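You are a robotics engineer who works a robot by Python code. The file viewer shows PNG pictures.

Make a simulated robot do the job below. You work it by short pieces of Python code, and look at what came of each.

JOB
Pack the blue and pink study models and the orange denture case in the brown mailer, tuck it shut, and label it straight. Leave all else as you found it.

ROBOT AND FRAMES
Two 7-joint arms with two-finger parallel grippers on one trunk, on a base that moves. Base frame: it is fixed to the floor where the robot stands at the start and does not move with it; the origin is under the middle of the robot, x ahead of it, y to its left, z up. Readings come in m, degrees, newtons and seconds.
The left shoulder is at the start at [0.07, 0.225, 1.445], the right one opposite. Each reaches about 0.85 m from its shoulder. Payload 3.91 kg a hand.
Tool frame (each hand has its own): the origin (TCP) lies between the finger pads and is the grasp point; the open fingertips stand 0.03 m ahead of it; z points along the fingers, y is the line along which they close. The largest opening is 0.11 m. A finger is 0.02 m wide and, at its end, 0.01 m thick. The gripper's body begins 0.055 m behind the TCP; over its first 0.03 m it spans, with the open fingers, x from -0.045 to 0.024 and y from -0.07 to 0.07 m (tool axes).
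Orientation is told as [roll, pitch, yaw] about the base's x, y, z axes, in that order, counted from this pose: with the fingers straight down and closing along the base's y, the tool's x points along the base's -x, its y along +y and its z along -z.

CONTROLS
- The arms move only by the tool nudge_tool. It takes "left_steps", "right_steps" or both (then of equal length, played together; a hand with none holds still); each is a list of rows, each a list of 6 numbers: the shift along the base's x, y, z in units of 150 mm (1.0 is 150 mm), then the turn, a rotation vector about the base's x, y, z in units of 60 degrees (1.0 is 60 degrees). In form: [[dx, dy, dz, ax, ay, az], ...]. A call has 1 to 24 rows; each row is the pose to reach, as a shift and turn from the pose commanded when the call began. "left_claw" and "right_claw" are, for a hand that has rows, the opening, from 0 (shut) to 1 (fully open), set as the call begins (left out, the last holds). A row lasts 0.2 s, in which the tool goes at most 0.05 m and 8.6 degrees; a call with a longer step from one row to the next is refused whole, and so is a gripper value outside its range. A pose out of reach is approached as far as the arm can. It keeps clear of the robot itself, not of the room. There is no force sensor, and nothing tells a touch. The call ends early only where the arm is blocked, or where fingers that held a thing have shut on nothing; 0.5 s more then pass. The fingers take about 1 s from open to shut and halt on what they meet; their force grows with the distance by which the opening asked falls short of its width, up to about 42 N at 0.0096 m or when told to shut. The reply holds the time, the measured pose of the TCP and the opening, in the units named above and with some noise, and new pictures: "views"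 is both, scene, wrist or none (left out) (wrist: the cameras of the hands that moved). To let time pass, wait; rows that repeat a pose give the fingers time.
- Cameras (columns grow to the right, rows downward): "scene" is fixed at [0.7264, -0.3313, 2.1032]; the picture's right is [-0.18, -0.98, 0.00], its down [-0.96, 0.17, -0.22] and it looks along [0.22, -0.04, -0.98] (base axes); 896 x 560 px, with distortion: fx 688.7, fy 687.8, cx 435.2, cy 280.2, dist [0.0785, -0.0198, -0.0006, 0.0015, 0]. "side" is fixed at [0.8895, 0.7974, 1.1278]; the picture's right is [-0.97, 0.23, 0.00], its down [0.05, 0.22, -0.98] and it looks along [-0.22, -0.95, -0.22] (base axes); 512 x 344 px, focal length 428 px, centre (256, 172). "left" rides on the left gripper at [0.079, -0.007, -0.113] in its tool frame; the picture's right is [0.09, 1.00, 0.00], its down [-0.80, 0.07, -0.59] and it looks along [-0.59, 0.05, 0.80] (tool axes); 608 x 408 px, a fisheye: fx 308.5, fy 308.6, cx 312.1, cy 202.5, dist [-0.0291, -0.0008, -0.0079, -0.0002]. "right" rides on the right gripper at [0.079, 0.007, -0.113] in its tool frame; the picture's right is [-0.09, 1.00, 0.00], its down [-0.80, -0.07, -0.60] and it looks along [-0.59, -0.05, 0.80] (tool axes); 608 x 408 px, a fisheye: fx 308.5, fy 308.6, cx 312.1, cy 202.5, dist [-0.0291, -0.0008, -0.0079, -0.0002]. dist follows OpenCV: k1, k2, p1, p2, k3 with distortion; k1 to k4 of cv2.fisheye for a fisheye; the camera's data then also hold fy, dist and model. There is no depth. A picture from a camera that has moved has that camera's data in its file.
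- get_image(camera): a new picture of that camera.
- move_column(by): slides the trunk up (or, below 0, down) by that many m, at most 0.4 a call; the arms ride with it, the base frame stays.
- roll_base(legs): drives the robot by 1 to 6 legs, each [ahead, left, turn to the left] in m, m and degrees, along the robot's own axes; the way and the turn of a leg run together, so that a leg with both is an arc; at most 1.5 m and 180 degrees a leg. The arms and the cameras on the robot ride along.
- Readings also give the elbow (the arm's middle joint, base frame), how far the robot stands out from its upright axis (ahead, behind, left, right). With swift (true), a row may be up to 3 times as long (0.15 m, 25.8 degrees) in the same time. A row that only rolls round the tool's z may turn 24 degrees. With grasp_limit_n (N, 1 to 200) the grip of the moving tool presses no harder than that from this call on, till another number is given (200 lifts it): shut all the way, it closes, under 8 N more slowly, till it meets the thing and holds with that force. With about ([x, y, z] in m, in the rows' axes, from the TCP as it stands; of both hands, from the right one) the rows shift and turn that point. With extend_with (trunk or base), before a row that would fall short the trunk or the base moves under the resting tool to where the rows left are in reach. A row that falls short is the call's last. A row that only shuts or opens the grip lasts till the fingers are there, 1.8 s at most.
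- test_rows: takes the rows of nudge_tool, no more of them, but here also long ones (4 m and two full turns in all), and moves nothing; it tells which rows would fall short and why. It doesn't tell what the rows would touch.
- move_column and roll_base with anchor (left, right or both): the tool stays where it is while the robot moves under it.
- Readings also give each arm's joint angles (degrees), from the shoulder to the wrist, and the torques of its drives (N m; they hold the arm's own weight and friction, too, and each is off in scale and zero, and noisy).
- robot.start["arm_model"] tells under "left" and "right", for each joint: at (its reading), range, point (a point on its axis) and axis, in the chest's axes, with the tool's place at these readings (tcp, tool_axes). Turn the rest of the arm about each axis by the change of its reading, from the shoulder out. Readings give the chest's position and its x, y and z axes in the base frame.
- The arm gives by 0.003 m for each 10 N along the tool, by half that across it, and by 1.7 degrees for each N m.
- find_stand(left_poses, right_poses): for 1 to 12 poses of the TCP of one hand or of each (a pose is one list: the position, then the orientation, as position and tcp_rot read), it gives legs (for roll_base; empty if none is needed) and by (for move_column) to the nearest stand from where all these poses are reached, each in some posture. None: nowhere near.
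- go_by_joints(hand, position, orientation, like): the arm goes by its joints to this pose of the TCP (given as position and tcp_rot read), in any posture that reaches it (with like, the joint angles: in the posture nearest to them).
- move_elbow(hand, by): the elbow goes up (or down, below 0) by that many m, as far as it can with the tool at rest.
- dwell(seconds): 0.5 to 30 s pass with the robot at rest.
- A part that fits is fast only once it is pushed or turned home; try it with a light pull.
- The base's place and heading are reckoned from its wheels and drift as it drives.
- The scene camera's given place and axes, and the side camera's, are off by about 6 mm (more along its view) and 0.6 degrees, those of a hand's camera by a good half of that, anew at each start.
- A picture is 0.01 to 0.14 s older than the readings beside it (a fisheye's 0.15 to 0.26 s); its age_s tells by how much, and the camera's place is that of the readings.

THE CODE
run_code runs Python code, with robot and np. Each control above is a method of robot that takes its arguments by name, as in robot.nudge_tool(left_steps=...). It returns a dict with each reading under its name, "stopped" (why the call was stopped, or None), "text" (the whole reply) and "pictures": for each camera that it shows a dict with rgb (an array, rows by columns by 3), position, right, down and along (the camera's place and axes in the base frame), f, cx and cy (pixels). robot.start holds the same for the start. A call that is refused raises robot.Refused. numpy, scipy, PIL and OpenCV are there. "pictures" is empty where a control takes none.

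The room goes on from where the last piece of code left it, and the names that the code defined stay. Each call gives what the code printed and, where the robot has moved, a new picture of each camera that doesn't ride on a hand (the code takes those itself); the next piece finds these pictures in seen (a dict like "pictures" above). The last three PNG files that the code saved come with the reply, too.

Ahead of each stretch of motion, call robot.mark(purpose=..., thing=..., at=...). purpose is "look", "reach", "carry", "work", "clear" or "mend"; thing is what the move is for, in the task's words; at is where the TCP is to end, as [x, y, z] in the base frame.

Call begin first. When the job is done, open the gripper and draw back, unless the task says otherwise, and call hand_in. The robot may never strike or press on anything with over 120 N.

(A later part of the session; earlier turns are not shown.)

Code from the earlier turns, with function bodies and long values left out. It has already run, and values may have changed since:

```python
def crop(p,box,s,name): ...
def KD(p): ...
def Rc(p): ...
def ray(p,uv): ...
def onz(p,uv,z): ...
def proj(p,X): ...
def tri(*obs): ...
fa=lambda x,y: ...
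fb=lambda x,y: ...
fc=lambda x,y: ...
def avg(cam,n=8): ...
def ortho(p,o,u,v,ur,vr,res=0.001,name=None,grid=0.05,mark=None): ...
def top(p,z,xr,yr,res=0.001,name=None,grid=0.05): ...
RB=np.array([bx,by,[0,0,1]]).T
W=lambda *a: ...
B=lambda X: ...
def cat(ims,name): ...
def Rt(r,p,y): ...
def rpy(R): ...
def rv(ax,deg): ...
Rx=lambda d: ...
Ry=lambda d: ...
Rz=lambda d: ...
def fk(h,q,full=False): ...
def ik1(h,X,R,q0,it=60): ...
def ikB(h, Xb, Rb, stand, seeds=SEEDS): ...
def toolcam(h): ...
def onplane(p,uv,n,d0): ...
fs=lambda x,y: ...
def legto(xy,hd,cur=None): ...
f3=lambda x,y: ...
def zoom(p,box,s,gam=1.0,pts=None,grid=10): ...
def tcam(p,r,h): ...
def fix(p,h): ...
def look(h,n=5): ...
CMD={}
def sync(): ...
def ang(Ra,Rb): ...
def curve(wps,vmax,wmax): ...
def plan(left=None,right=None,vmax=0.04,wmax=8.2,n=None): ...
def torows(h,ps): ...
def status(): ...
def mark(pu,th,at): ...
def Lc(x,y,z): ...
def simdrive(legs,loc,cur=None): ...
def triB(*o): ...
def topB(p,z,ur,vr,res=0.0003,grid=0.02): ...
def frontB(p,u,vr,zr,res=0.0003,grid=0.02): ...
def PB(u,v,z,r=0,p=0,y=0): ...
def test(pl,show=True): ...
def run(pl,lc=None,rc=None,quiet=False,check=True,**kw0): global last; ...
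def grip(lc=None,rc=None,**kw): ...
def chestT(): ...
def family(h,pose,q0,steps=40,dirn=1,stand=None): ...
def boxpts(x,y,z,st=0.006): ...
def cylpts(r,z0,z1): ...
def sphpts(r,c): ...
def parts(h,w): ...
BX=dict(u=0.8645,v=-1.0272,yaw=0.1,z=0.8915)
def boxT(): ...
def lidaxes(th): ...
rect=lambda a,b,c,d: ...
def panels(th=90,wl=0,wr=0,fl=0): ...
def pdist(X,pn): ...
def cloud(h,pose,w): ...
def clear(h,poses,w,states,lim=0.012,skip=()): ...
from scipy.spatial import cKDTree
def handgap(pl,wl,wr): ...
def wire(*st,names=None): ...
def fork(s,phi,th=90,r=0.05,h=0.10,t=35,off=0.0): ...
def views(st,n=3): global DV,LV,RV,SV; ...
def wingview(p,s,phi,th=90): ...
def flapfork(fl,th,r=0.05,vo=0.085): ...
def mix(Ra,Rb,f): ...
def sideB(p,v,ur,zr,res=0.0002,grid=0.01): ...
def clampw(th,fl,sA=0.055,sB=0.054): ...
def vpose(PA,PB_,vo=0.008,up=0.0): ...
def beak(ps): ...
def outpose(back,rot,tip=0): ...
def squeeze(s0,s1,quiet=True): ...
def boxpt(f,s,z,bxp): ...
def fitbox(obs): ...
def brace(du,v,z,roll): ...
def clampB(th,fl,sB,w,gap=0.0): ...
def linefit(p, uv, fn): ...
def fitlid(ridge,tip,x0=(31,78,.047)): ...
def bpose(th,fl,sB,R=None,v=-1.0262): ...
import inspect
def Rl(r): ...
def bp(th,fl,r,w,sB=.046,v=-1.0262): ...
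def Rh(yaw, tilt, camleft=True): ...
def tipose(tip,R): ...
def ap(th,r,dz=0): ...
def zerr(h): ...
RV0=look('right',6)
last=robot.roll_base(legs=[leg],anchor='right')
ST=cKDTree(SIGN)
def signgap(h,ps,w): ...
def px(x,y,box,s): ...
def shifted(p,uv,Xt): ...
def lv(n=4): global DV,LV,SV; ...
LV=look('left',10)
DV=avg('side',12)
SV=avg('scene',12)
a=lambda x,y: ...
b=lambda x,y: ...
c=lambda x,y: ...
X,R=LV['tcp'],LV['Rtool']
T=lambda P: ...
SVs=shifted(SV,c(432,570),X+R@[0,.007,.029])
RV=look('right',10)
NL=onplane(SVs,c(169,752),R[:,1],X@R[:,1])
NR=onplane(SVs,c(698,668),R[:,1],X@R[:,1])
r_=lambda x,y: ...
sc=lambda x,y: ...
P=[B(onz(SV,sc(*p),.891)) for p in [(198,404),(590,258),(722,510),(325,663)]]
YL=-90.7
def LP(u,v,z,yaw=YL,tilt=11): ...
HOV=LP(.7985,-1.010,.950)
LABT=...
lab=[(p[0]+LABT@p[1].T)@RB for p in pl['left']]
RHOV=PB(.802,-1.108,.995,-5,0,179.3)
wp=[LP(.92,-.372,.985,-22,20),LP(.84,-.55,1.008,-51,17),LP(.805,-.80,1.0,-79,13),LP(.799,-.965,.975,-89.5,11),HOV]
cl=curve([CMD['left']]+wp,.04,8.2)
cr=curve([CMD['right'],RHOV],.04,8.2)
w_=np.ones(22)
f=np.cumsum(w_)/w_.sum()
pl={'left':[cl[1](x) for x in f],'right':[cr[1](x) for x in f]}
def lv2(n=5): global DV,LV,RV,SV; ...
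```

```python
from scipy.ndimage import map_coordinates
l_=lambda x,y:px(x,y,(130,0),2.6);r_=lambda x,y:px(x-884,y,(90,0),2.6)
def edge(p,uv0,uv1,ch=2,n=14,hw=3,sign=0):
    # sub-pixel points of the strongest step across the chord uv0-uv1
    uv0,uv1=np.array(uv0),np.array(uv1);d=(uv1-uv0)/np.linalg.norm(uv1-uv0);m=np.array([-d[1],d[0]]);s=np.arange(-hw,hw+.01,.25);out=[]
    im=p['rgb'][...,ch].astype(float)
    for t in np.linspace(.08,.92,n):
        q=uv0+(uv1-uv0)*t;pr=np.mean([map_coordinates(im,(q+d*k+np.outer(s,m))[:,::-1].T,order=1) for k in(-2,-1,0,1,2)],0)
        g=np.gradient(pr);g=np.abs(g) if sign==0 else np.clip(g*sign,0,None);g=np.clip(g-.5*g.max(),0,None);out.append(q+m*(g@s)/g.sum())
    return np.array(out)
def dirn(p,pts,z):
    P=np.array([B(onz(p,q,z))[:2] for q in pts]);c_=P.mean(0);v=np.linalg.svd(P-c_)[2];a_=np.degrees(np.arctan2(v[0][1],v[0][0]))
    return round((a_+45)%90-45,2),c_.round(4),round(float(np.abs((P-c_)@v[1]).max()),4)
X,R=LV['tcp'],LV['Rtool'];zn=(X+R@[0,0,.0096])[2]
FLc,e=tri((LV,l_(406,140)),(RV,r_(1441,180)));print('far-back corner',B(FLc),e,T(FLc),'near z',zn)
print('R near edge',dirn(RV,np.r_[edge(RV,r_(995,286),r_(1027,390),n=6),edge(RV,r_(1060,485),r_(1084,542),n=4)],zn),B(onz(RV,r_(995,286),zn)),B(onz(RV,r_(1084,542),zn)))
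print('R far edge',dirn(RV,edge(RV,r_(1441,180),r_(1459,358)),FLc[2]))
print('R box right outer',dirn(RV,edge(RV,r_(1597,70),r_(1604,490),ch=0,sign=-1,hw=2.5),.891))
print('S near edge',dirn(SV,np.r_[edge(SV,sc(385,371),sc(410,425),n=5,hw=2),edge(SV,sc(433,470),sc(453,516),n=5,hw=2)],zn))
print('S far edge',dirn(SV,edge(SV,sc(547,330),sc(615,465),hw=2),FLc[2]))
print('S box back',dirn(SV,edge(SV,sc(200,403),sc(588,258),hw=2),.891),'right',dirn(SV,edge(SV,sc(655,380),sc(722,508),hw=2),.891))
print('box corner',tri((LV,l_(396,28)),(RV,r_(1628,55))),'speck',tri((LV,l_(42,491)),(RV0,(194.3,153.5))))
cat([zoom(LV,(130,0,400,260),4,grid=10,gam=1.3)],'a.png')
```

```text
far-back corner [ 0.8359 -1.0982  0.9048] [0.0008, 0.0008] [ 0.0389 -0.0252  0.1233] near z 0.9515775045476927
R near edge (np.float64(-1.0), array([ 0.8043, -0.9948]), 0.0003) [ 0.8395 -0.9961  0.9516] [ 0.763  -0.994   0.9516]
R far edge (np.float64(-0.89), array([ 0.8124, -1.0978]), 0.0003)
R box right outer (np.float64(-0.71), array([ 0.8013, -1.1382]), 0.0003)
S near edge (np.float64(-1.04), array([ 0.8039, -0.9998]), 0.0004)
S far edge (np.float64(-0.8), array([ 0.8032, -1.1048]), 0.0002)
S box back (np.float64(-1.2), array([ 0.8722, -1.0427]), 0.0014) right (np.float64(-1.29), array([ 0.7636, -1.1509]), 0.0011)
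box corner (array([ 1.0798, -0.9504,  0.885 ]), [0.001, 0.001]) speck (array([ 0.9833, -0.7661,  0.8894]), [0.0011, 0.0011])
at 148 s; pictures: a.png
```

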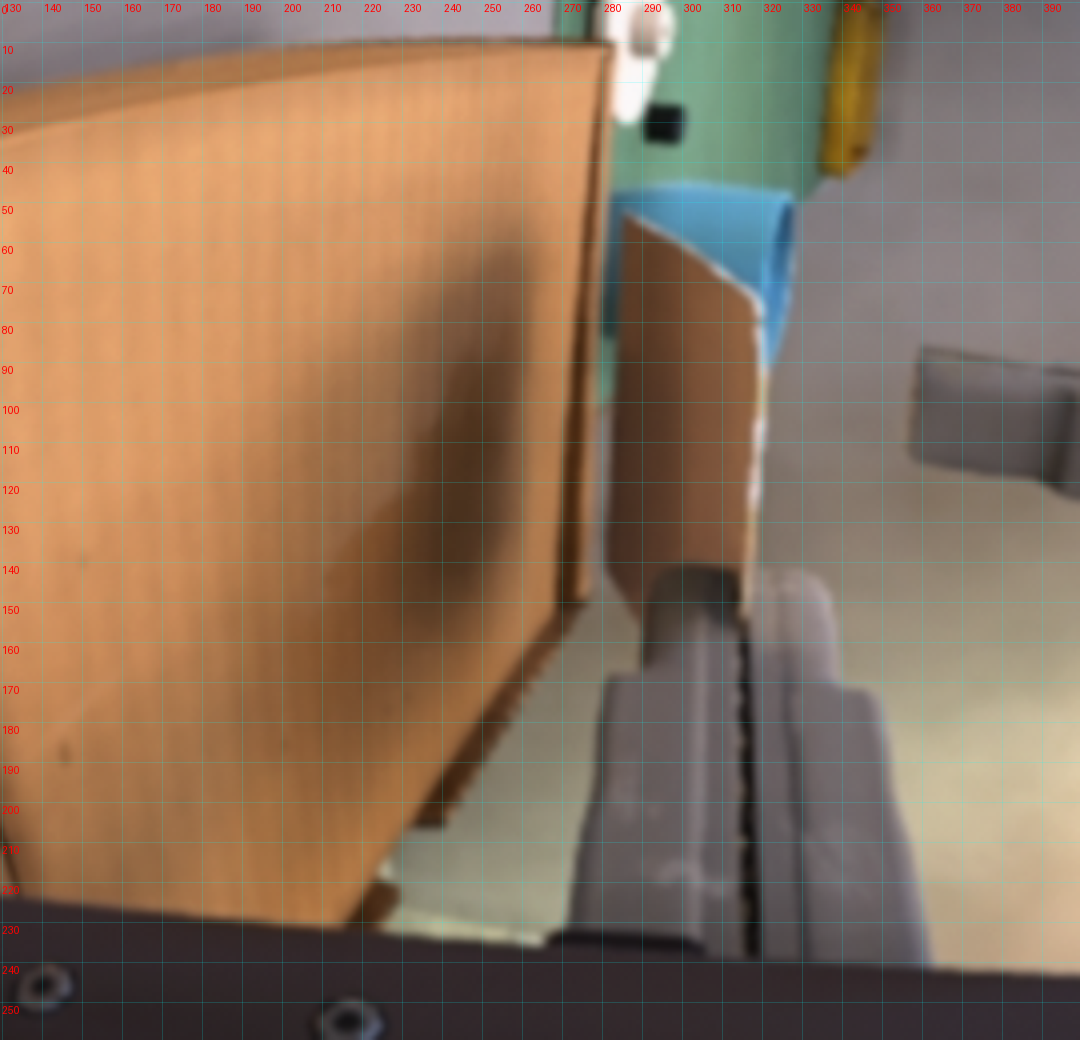

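```python
SL=RB@Ry(-1.8)@RB.T
def LQ(u,v,z,tilt,k=1): return tipose(W(u,v,z),mix(np.eye(3),SL,k)@Rh(YL+11.6,tilt))
Ls=[LQ(.798,-1.010,.945,11,.5),LQ(.7972,-1.010,.9365,11),LQ(.7974,-1.0066,.928,11.4),LQ(.7976,-1.0033,.919,12),LQ(.7979,-1.0013,.911,12.5),LQ(.798,-1.0005,.906,13),LQ(.7981,-1.0003,.9040,13)]
RP=lambda v,z:PB(.7995,v,z,0,0,179.3)
Rs=plan(right=[PB(.8005,-1.085,.97,-2,0,179.3),RP(-1.070,.94)],n=7)['right']
pl={'left':Ls,'right':Rs}
handgap(pl,0,0);clear('left',Ls,0,(-1.8,90,90,90),lim=.03)
mark('carry','label',Ls[-1][0])
run(pl)
lv2()
```

```text
hand gap 0.057 row 6
left near: {('body', 'lid'): (0.0263, 1), ('body', 'wl'): (0.0263, 1), ('body', 'sl'): (0.0161, 1), ('body', 'sli'): (0.0216, 1), ('f-', 'lid'): (0.0034, 6), ('f+', 'lid'): (0.0136, 6), ('f-', 'wl'): (0.0098, 6), ('f-', 'sl'): (0.0107, 6), ('f-', 'sli'): (0.0093, 6), ('f+', 'wl'): (0.0263, 6), ('f+', 'sl'): (0.0271, 6), ('f+', 'sli'): (0.0258, 6)}
t 150.1 stopped None chest [ 0.4573 -0.8103  1.4402]
left W [ 0.9777 -0.791   0.9098] B [ 0.7987 -0.9714  0.9098] rpyB [ 76.6   1.5 179.2] err [ 0.3  0.7 -0.7] 0.5 w 0.0 
   q [41.5, 9.3, -116.4, 57.8, 19.9, 30.3, -40.6] elbowB [ 0.7107 -0.5523  1.2115] 
   tq [10.71, -3.4, 4.03, 3.6, 1.32, 0.56, 0.04]
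right W [ 1.0001 -0.8862  0.94  ] B [ 0.8015 -1.0692  0.94  ] rpyB [ -0.1   0.  179.3] err [1.8 1.2 0. ] 0.1 w 0.0 
   q [76.2, 55.8, -122.5, 106.9, -48.8, -19.3, -42.9] elbowB [ 0.6978 -1.2686  1.3871] 
   tq [11.67, 1.94, 6.07, 1.92, 0.16, -0.09, -0.03]
at 150 s; pictures: scene, side, a.png, b.png
```

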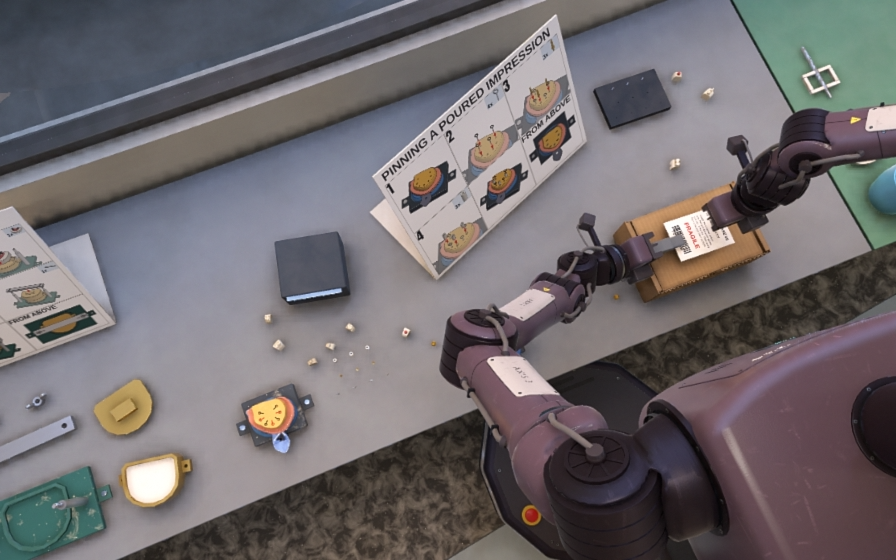

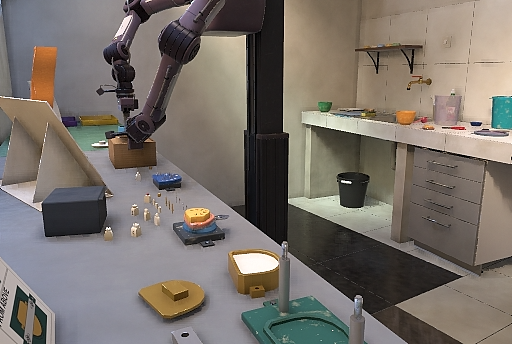

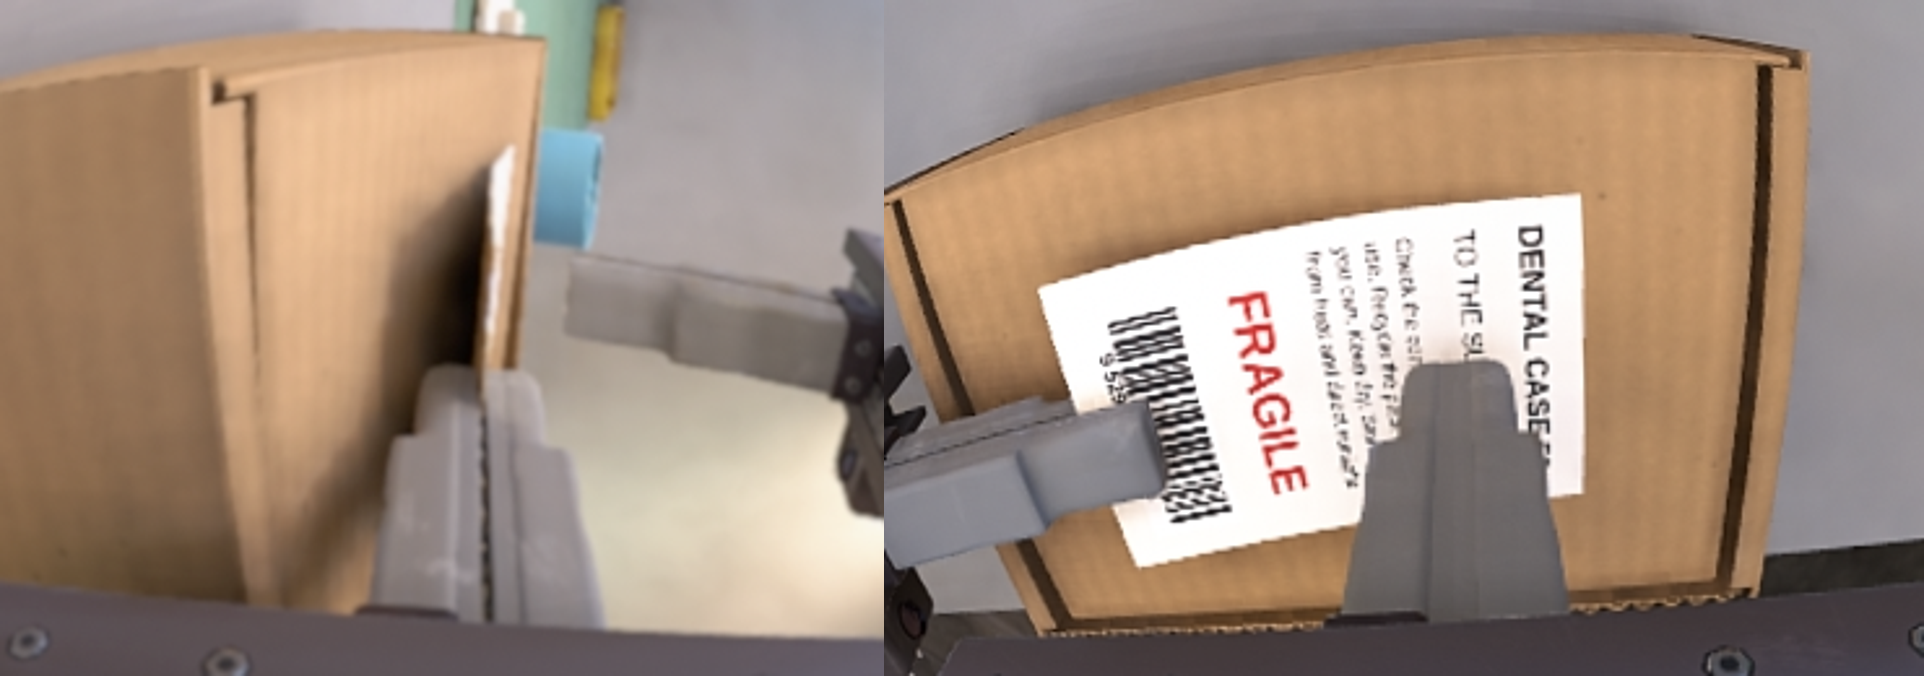

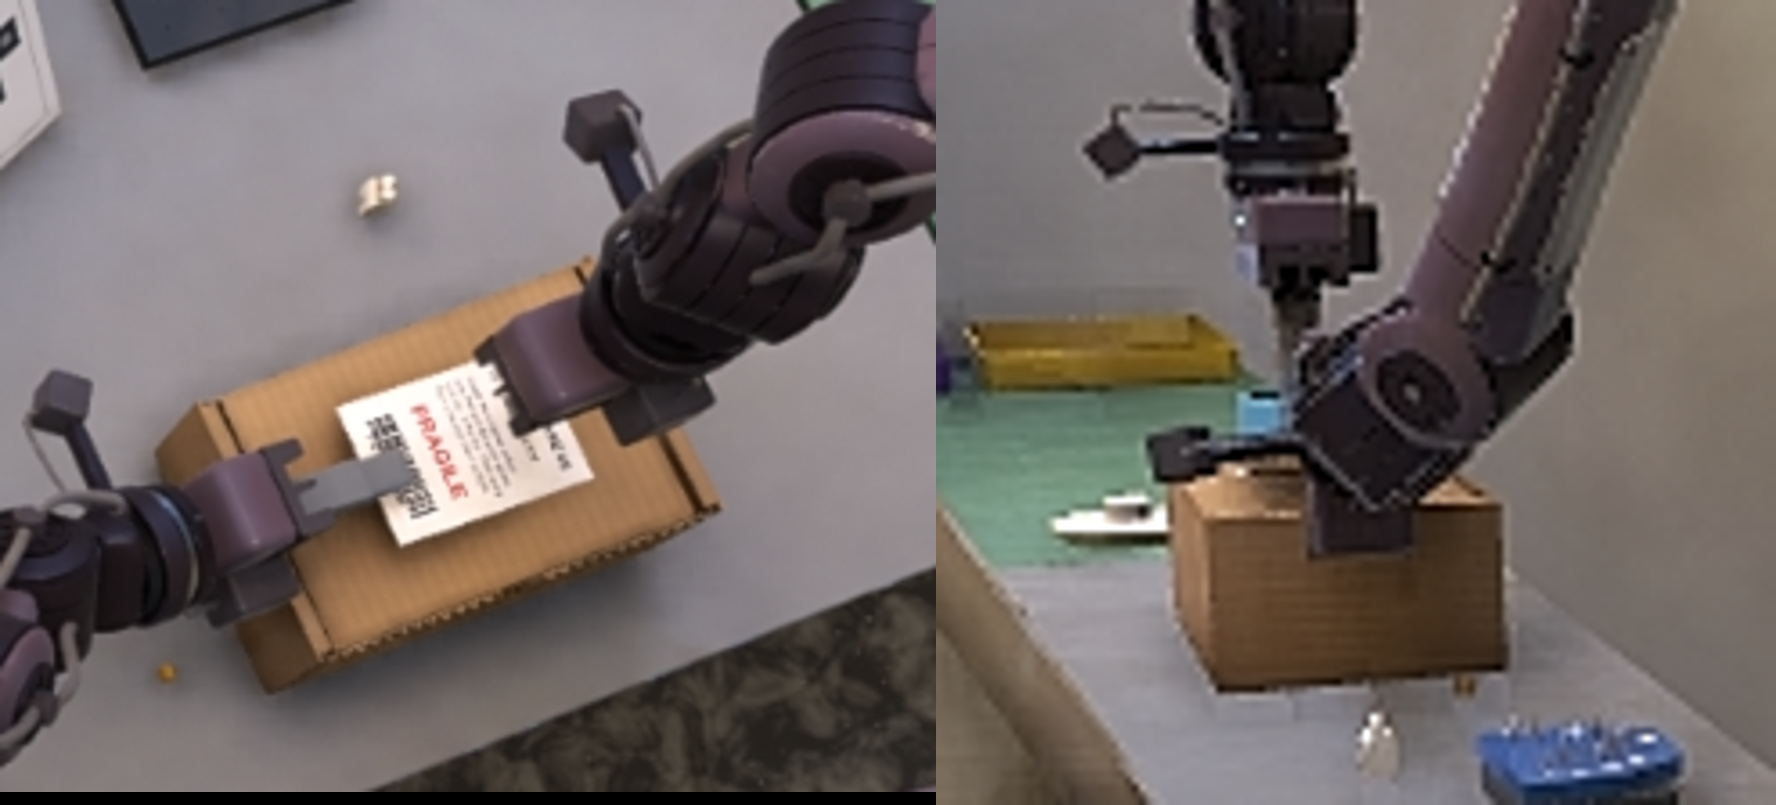

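```python
d1=dirn(RV,edge(RV,r_(1580,194),r_(1584,492)),.8897);d2=dirn(RV,edge(RV,r_(1772,75),r_(1730,580),ch=0,sign=-1,hw=2.5),.891);print(d1,d2)
print([B(onz(RV,r_(*p),z)).round(4) for p,z in [((1580,194),.891),((1584,492),.8885),((1039,287),.909),((1139,567),.9065)]])
assert abs(d1[0]-d2[0])<1
P=RP(-1.072,.916)
mark('work','label: press on the lid',P[0])
run({'right':[RP(-1.071,.931),RP(-1.072,.923),RP(-1.072,.919),P]})
lv2()
```

```text
(np.float64(-1.4), array([ 0.803, -1.099]), 0.0002) (np.float64(-1.0), array([ 0.8039, -1.1383]), 0.002)
[array([ 0.8376, -1.0994,  0.891 ]), array([ 0.7638, -1.0983,  0.8885]), array([ 0.8393, -0.9903,  0.909 ]), array([ 0.765 , -0.9888,  0.9065])]
t 151.1 stopped None chest [ 0.456  -0.81    1.4415]
left W [ 0.9787 -0.7927  0.9094] B [ 0.7993 -0.9733  0.9094] rpyB [ 76.7   1.6 179.1] err [ 1.3 -1.  -1.1] 0.4 w 0.0 
   q [41.5, 9.1, -116.3, 57.7, 19.9, 30.3, -40.6] elbowB [ 0.7137 -0.5536  1.2126] 
   tq [10.2, -2.81, 3.6, 3.23, 1.17, 0.93, 0.1]
right W [ 0.9999 -0.8877  0.9187] B [ 0.801  -1.0706  0.9187] rpyB [ -0.2   0.2 179.3] err [1.2 1.6 2.7] 0.3 w 0.0 
   q [73.3, 54.1, -122.9, 103.3, -45.4, -19.4, -44.9] elbowB [ 0.7008 -1.2646  1.3751] 
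   tq [9.79, 1.93, 4.44, 0.72, 0.21, 0.0, -0.02]
at 151 s; pictures: scene, side, a.png, b.png
```

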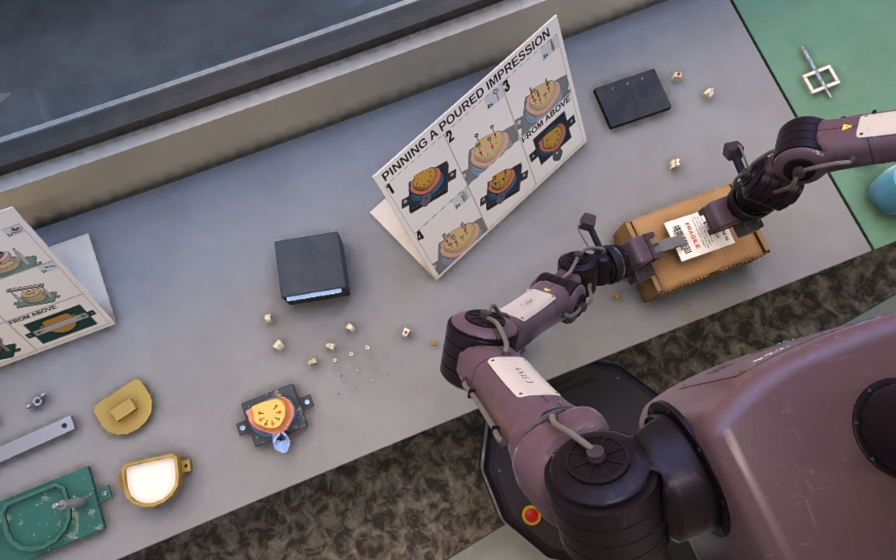

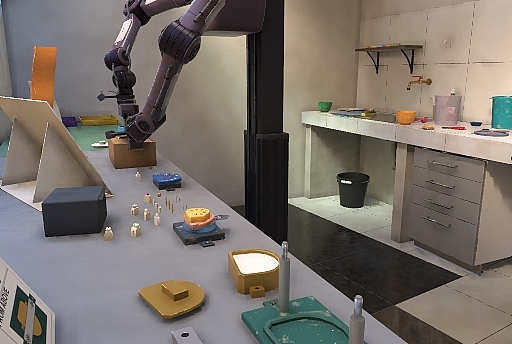

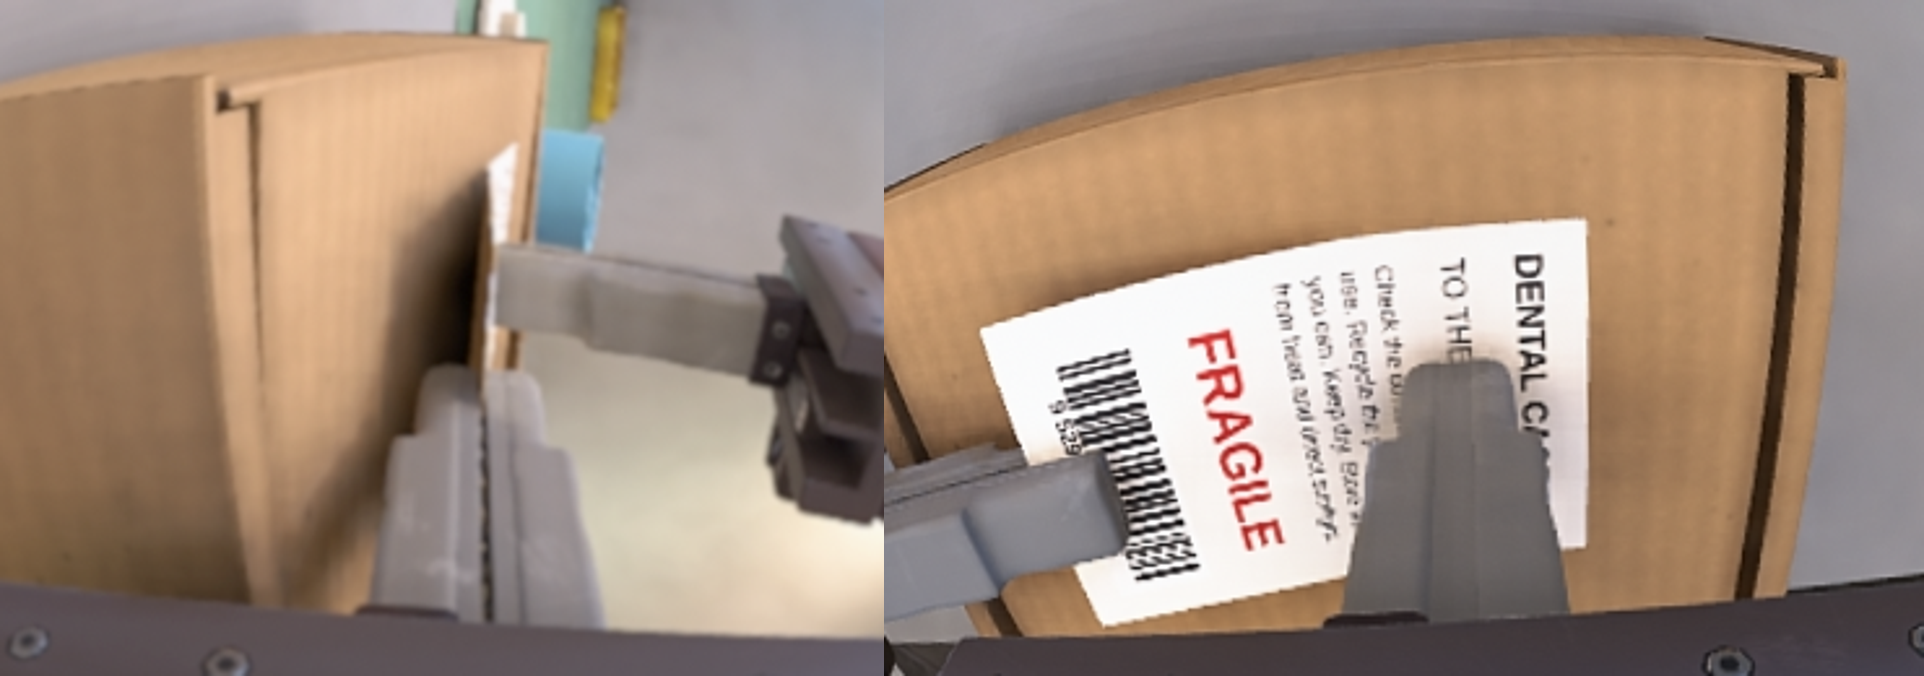

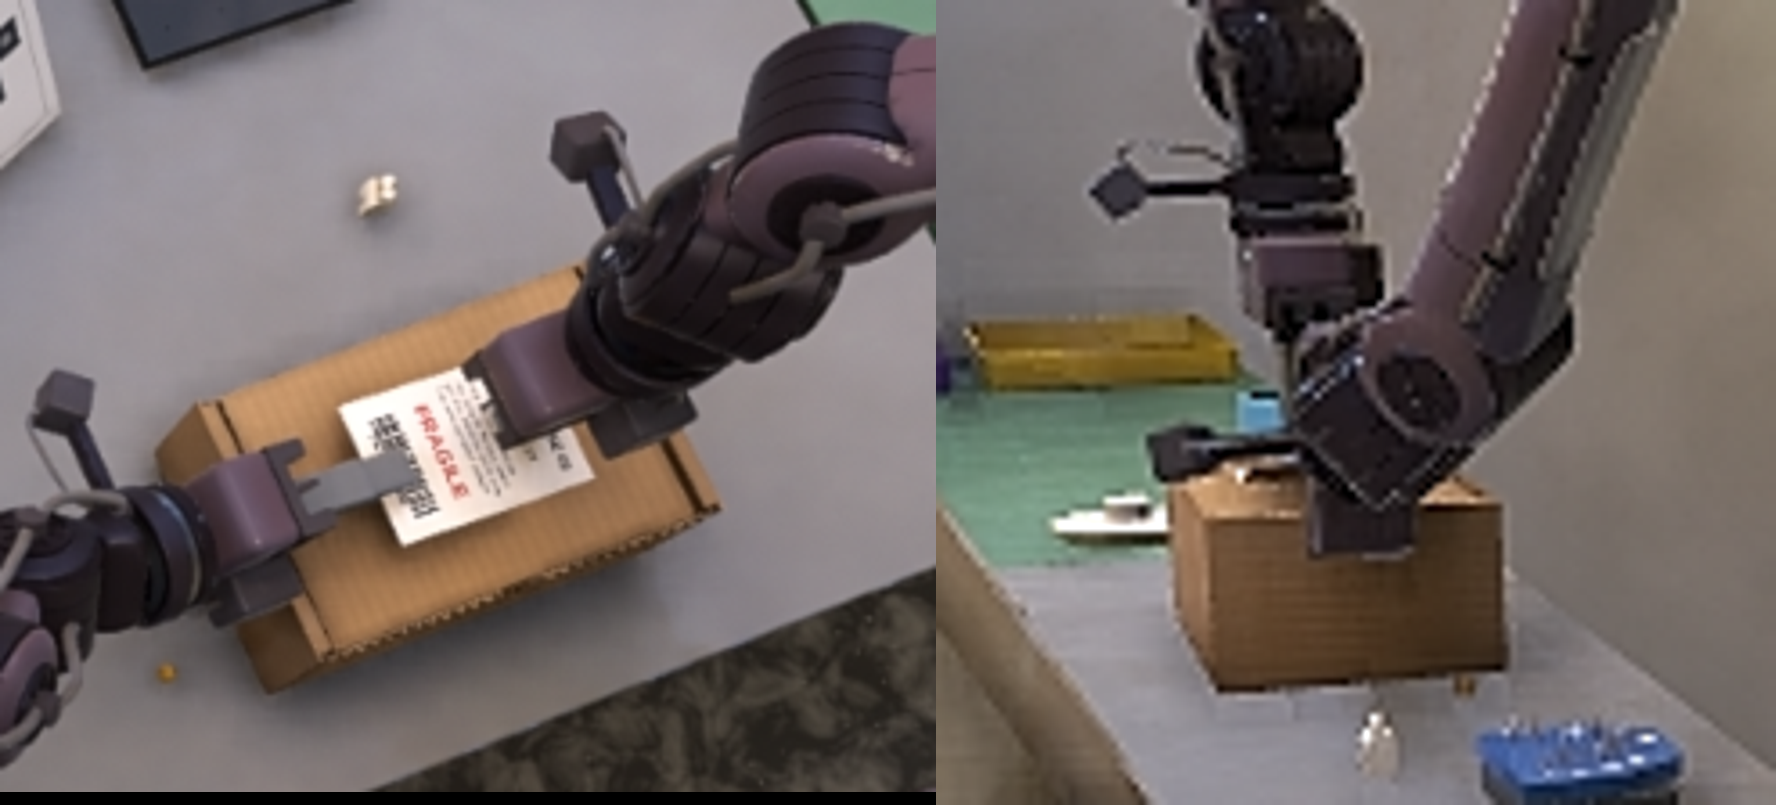

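```python
X0,R0=CMD['left']
out=(X0+R0[:,1]*.005-R0[:,2]*.095,R0)
mark('clear','label',out[0])
run({'left':[(X0+R0[:,1]*.004,R0),(X0+R0[:,1]*.005,R0)]},lc=.013)
if last['left_gripper_width']<.006: grip(lc=.013)
pl=plan(left=[(X0+R0[:,1]*.0045-R0[:,2]*.025,R0),out],vmax=.022)
clear('left',pl['left'],.013,(-1.8,90,90,90),lim=.012)
run(pl)
lv2()
```

```text
t 152.5 stopped None chest [ 0.4559 -0.8097  1.4412]
left W [ 0.9783 -0.7914  0.9134] B [ 0.7992 -0.972   0.9134] rpyB [ 76.8   1.9 179.1] err [ 0.8  1.4 -2. ] 172.8 w 0.0132 
   q [42.0, 9.7, -116.5, 59.0, 20.0, 29.7, -41.0] elbowB [ 0.7156 -0.5499  1.2144] 
   tq [11.34, -2.23, 3.87, 3.51, 1.37, 0.69, 0.05]
right W [ 0.9999 -0.8876  0.9186] B [ 0.801  -1.0705  0.9186] rpyB [ -0.2   0.1 179.3] err [1.2 1.7 2.6] 172.5 w 0.0 
   q [73.3, 54.1, -122.9, 103.3, -45.5, -19.3, -44.9] elbowB [ 0.7008 -1.2646  1.3751] 
   tq [10.14, 1.85, 4.7, 0.67, 0.31, -0.07, 0.0]
left near: {('f-', 'lid'): (0.0039, 0), ('f-', 'wl'): (0.0079, 1), ('f-', 'sl'): (0.0085, 1), ('f-', 'sli'): (0.0073, 1)}
t 154.1 stopped None chest [ 0.4567 -0.8096  1.439 ]
left W [ 0.9588 -0.7012  0.9358] B [ 0.7982 -0.8797  0.9358] rpyB [ 76.8   1.9 179.1] err [-0.5  0.9 -1. ] 172.8 w 0.0132 
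   q [48.1, 25.2, -120.9, 74.2, 22.9, 31.2, -41.7] elbowB [ 0.7205 -0.4685  1.245 ] 
   tq [11.55, 1.3, 4.29, 3.57, 1.37, 0.71, 0.01]
right W [ 1.     -0.8876  0.9186] B [ 0.8011 -1.0705  0.9186] rpyB [ -0.1   0.1 179.3] err [1.3 1.7 2.6] 172.5 w 0.0 
   q [73.3, 54.2, -122.9, 103.3, -45.5, -19.3, -44.9] elbowB [ 0.7008 -1.2646  1.3751] 
   tq [10.28, 2.0, 4.74, 1.07, 0.35, -0.05, 0.04]
at 154 s; pictures: scene, side, a.png, b.png
```

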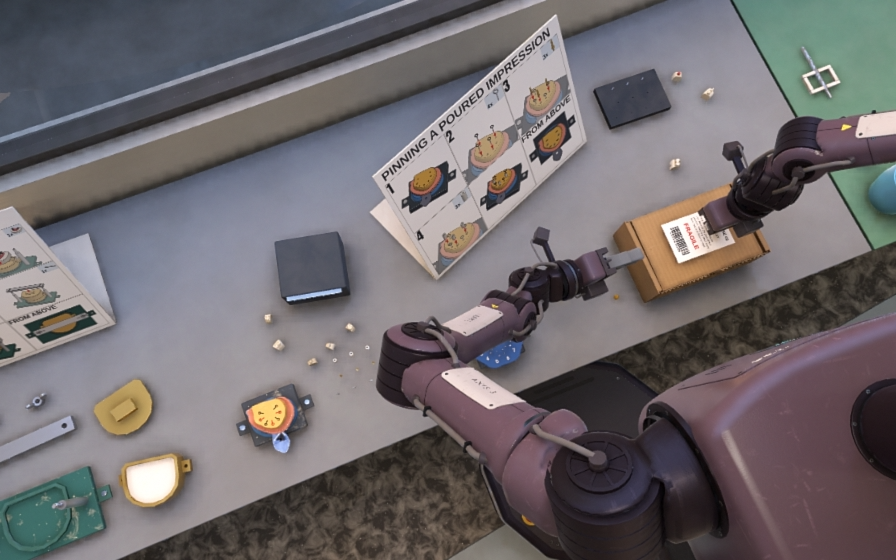

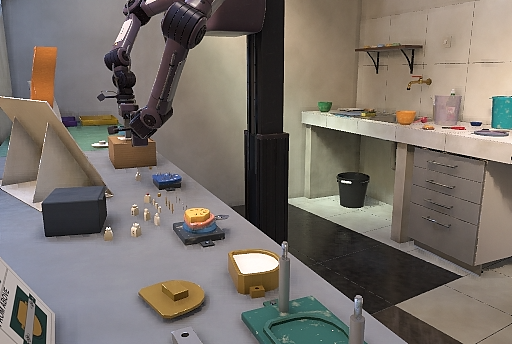

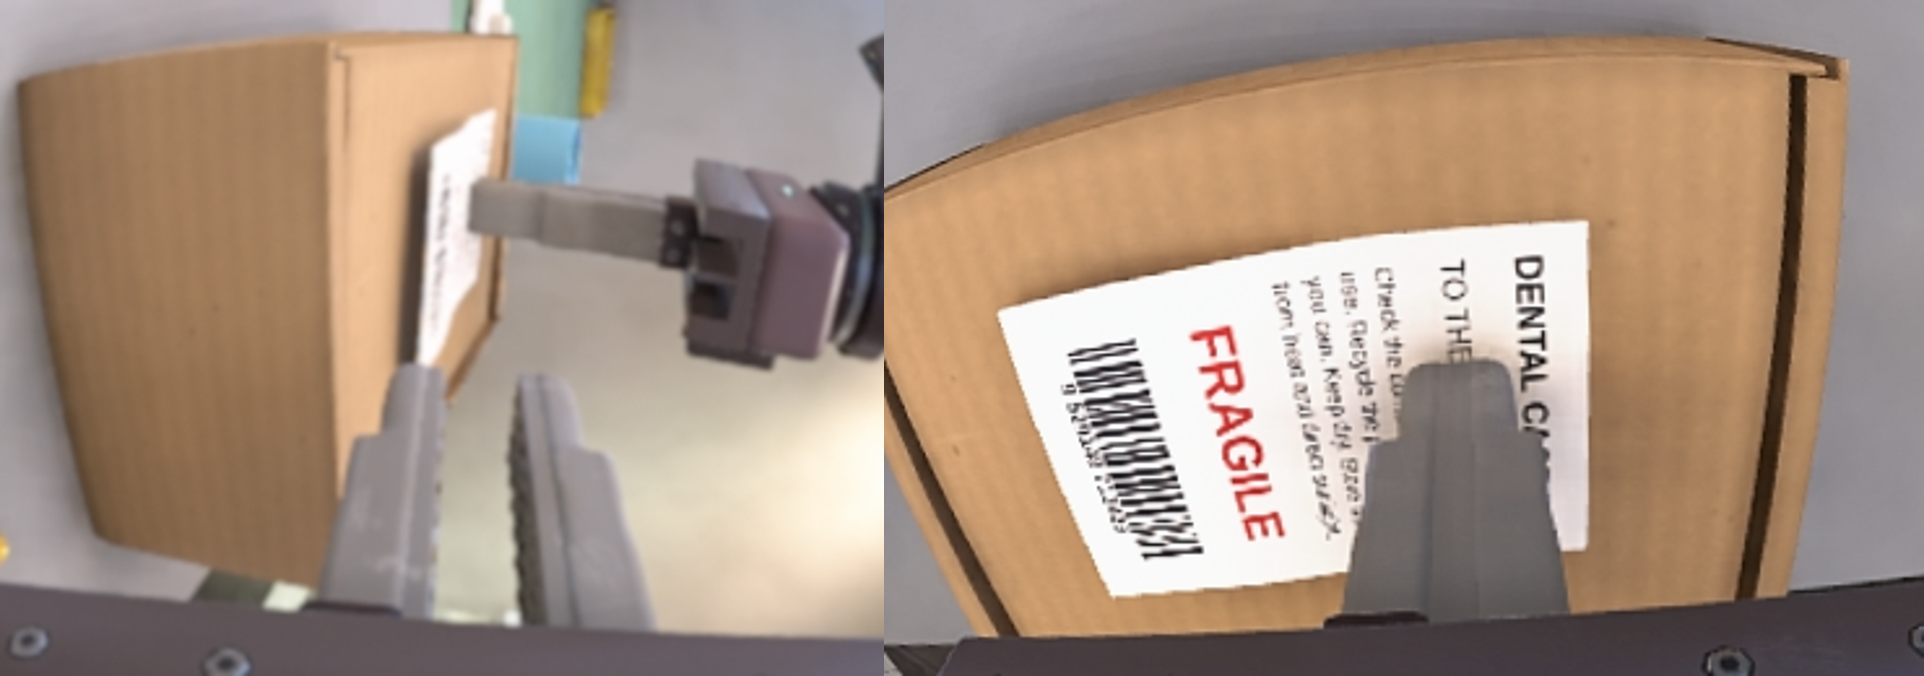

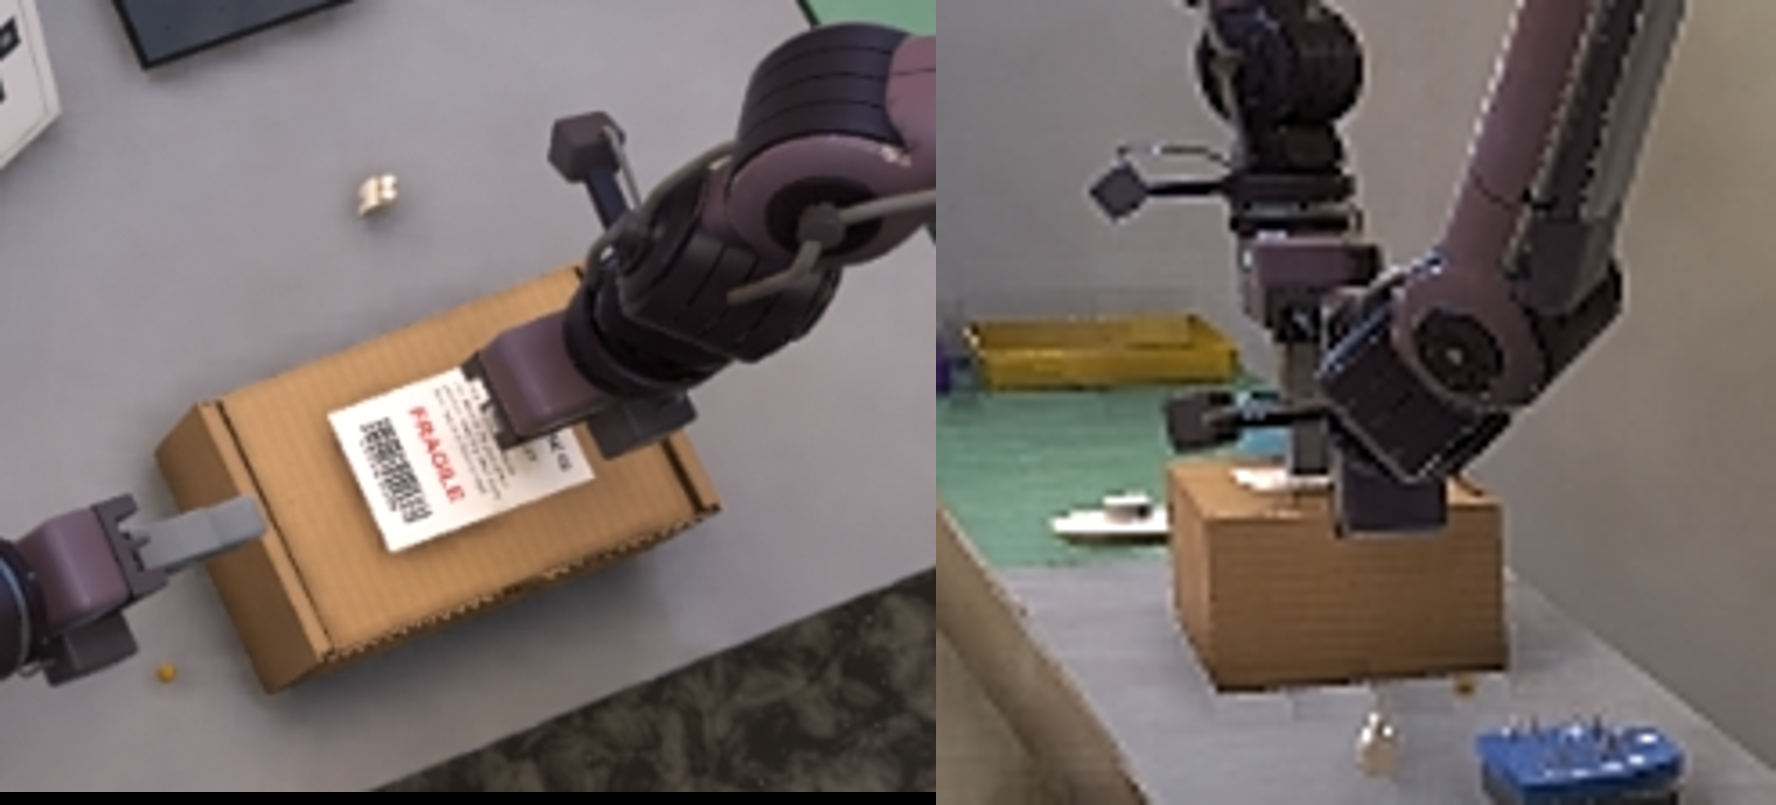

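```python
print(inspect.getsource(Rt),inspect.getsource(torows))
R0=np.diag([-1.,1,-1])
assert ang(Rt(*last['right_tcp_rot']),CMD['right'][1])<1 and ang(RP(-1.072,.916)[1],CMD['right'][1])<.01 and np.allclose(RP(-1.072,.916)[0],CMD['right'][0])
vs=[-1.0715,-1.066,-1.0585,-1.051,-1.045,-1.0435]
pl={'right':[RP(v,.916) for v in vs]}
handgap(pl,.013,.088)
mark('work','label: smooth down',pl['right'][-1][0])
run(pl,rc=.088)
lv2()
```

```text
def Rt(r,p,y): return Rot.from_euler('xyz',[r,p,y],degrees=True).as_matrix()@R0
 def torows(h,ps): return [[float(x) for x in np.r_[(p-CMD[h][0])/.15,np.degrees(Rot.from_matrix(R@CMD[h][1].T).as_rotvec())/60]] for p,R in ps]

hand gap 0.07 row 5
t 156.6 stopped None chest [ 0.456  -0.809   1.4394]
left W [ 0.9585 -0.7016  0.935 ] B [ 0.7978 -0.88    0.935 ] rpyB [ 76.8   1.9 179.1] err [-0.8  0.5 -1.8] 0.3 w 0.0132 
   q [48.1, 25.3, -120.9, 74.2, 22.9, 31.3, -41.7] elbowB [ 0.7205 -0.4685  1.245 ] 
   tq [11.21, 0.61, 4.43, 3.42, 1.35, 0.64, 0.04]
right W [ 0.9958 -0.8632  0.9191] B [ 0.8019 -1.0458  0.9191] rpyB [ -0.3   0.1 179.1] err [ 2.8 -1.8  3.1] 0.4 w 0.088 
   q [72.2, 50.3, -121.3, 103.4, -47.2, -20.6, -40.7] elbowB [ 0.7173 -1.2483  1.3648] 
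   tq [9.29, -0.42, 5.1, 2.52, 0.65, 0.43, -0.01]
at 157 s; pictures: scene, side, a.png, b.png
```

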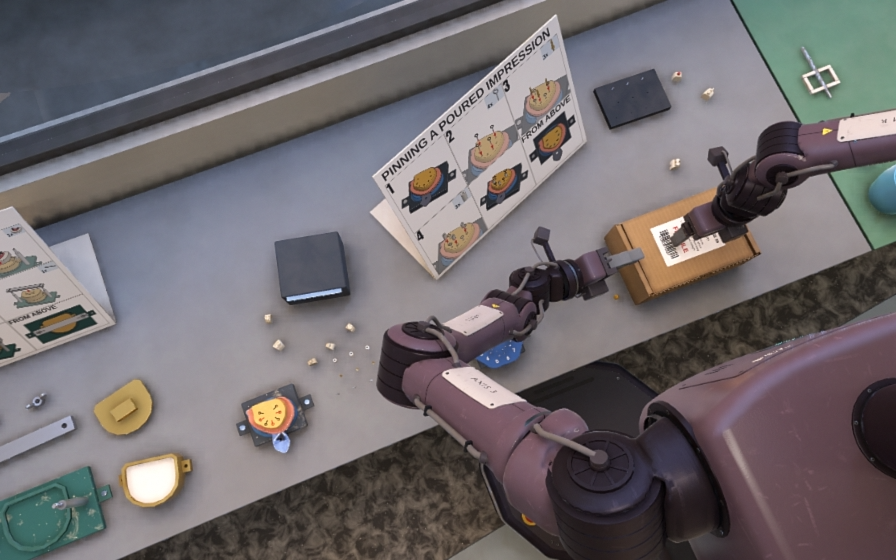

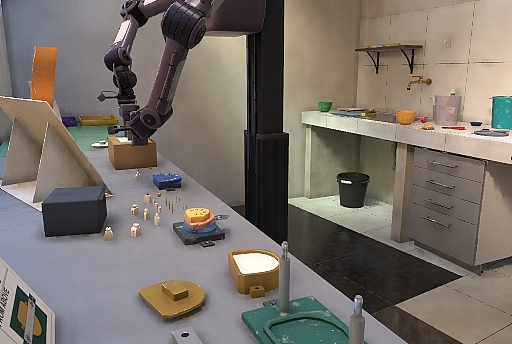

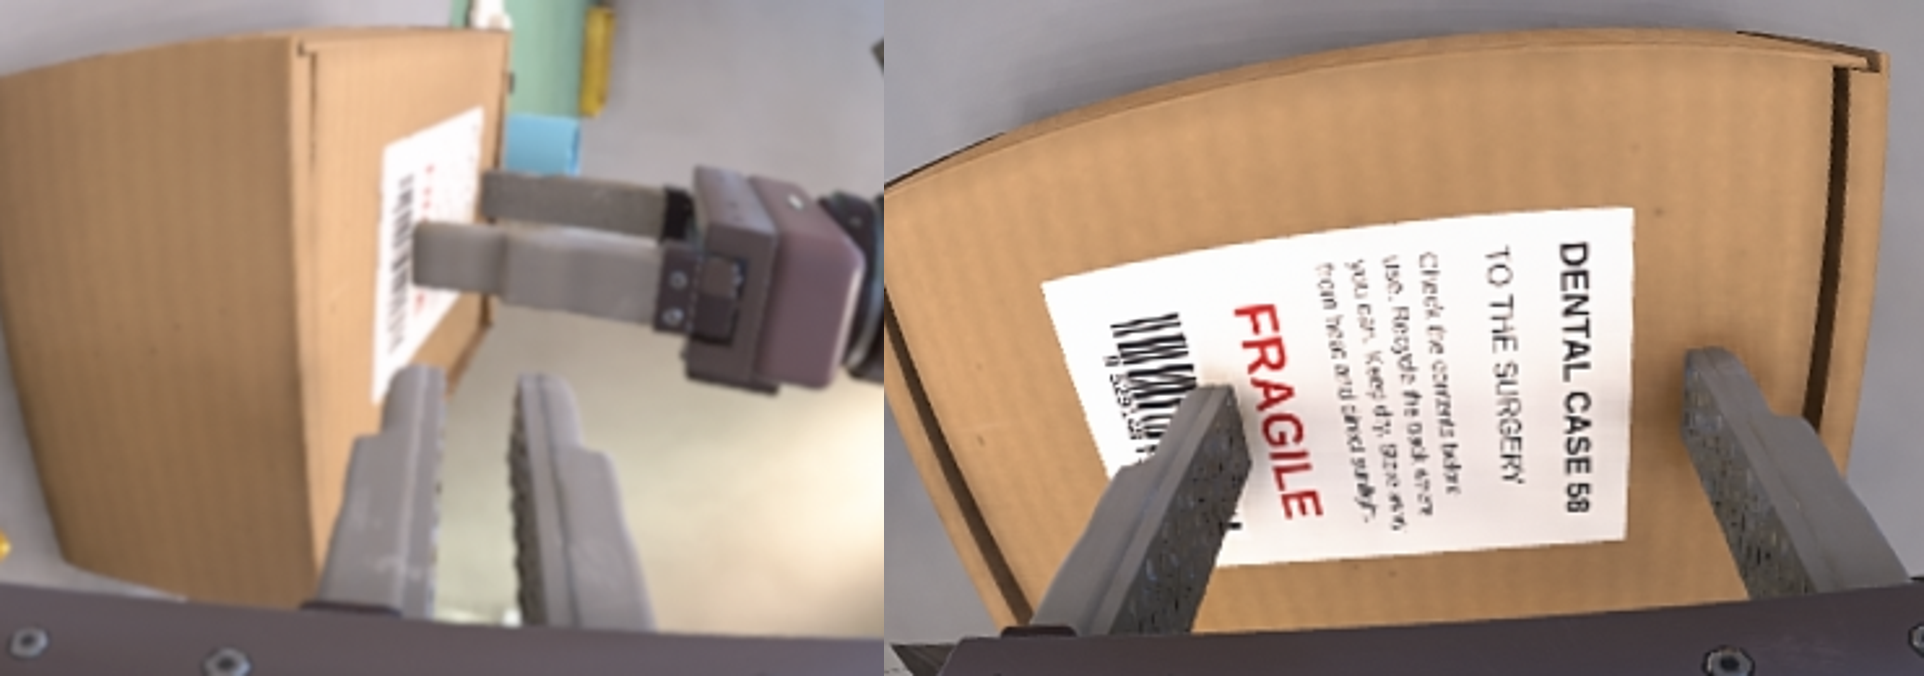

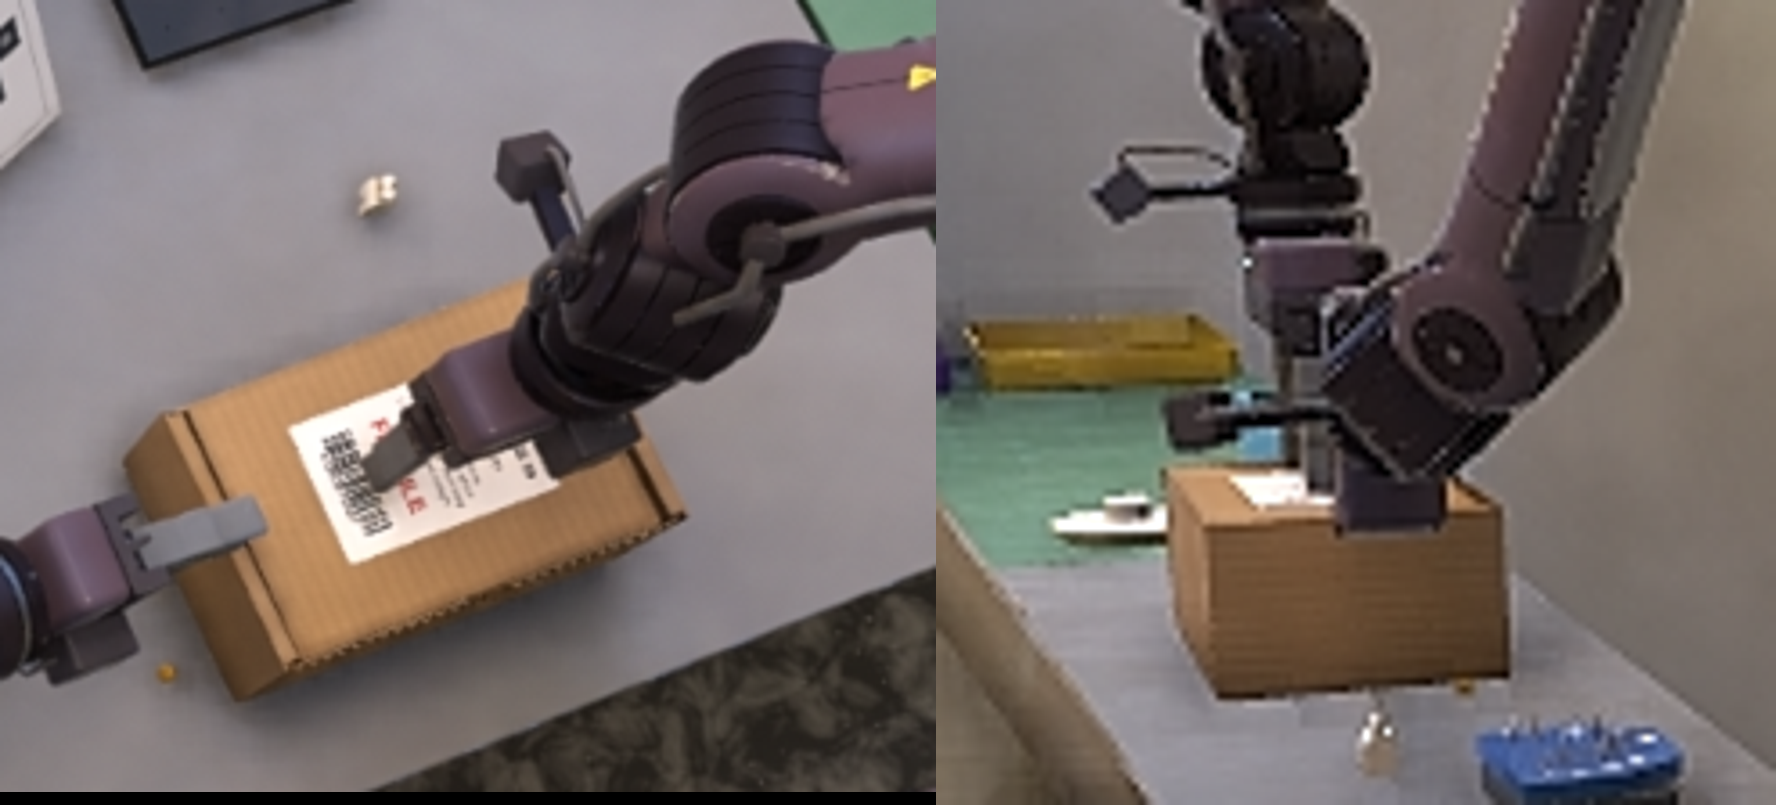

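```python
C_=[B(onz(RV,r_(*p),z)) for p,z in [((1633,208),.8905),((1624,539),.888),((1041,283),.8905)]];print(np.round(C_,4))
vc=(C_[0][1]+C_[2][1])/2+.0005;print(vc);assert -1.03<vc<-1.018
BX['v']+=.0175
P=RP(vc,.9155)
pl={'right':[RP(-1.0435,.922),RP(-1.040,.929),RP(vc-.004,.929),RP(vc,.923),RP(vc,.918),P]}
handgap(pl,.013,.088)
mark('work','label: press its ends down',P[0])
run(pl)
lv2()
```

```text
[[ 0.8395 -1.0798  0.8905]
 [ 0.7648 -1.0782  0.888 ]
 [ 0.8411 -0.9662  0.8905]]
-1.0225023939526576
hand gap 0.049 row 3
t 158.1 stopped None chest [ 0.4554 -0.8096  1.4394]
left W [ 0.9579 -0.7011  0.936 ] B [ 0.7974 -0.8794  0.936 ] rpyB [ 76.8   2.  179.2] err [-1.4  1.  -0.8] 0.3 w 0.0132 
   q [48.1, 25.4, -120.9, 74.4, 22.9, 31.2, -41.7] elbowB [ 0.7205 -0.4685  1.245 ] 
   tq [10.71, 0.2, 4.82, 2.91, 1.35, 0.72, 0.08]
right W [ 0.9912 -0.8404  0.9191] B [ 0.802  -1.0225  0.9191] rpyB [  0.    0.1 179.4] err [2.4 0.5 3.6] 0.1 w 0.0881 
   q [72.4, 46.2, -121.3, 103.2, -48.6, -21.3, -36.7] elbowB [ 0.731  -1.2381  1.363 ] 
   tq [10.57, 1.53, 4.95, 1.25, 0.41, 0.14, -0.01]
at 158 s; pictures: scene, side, a.png, b.png
```

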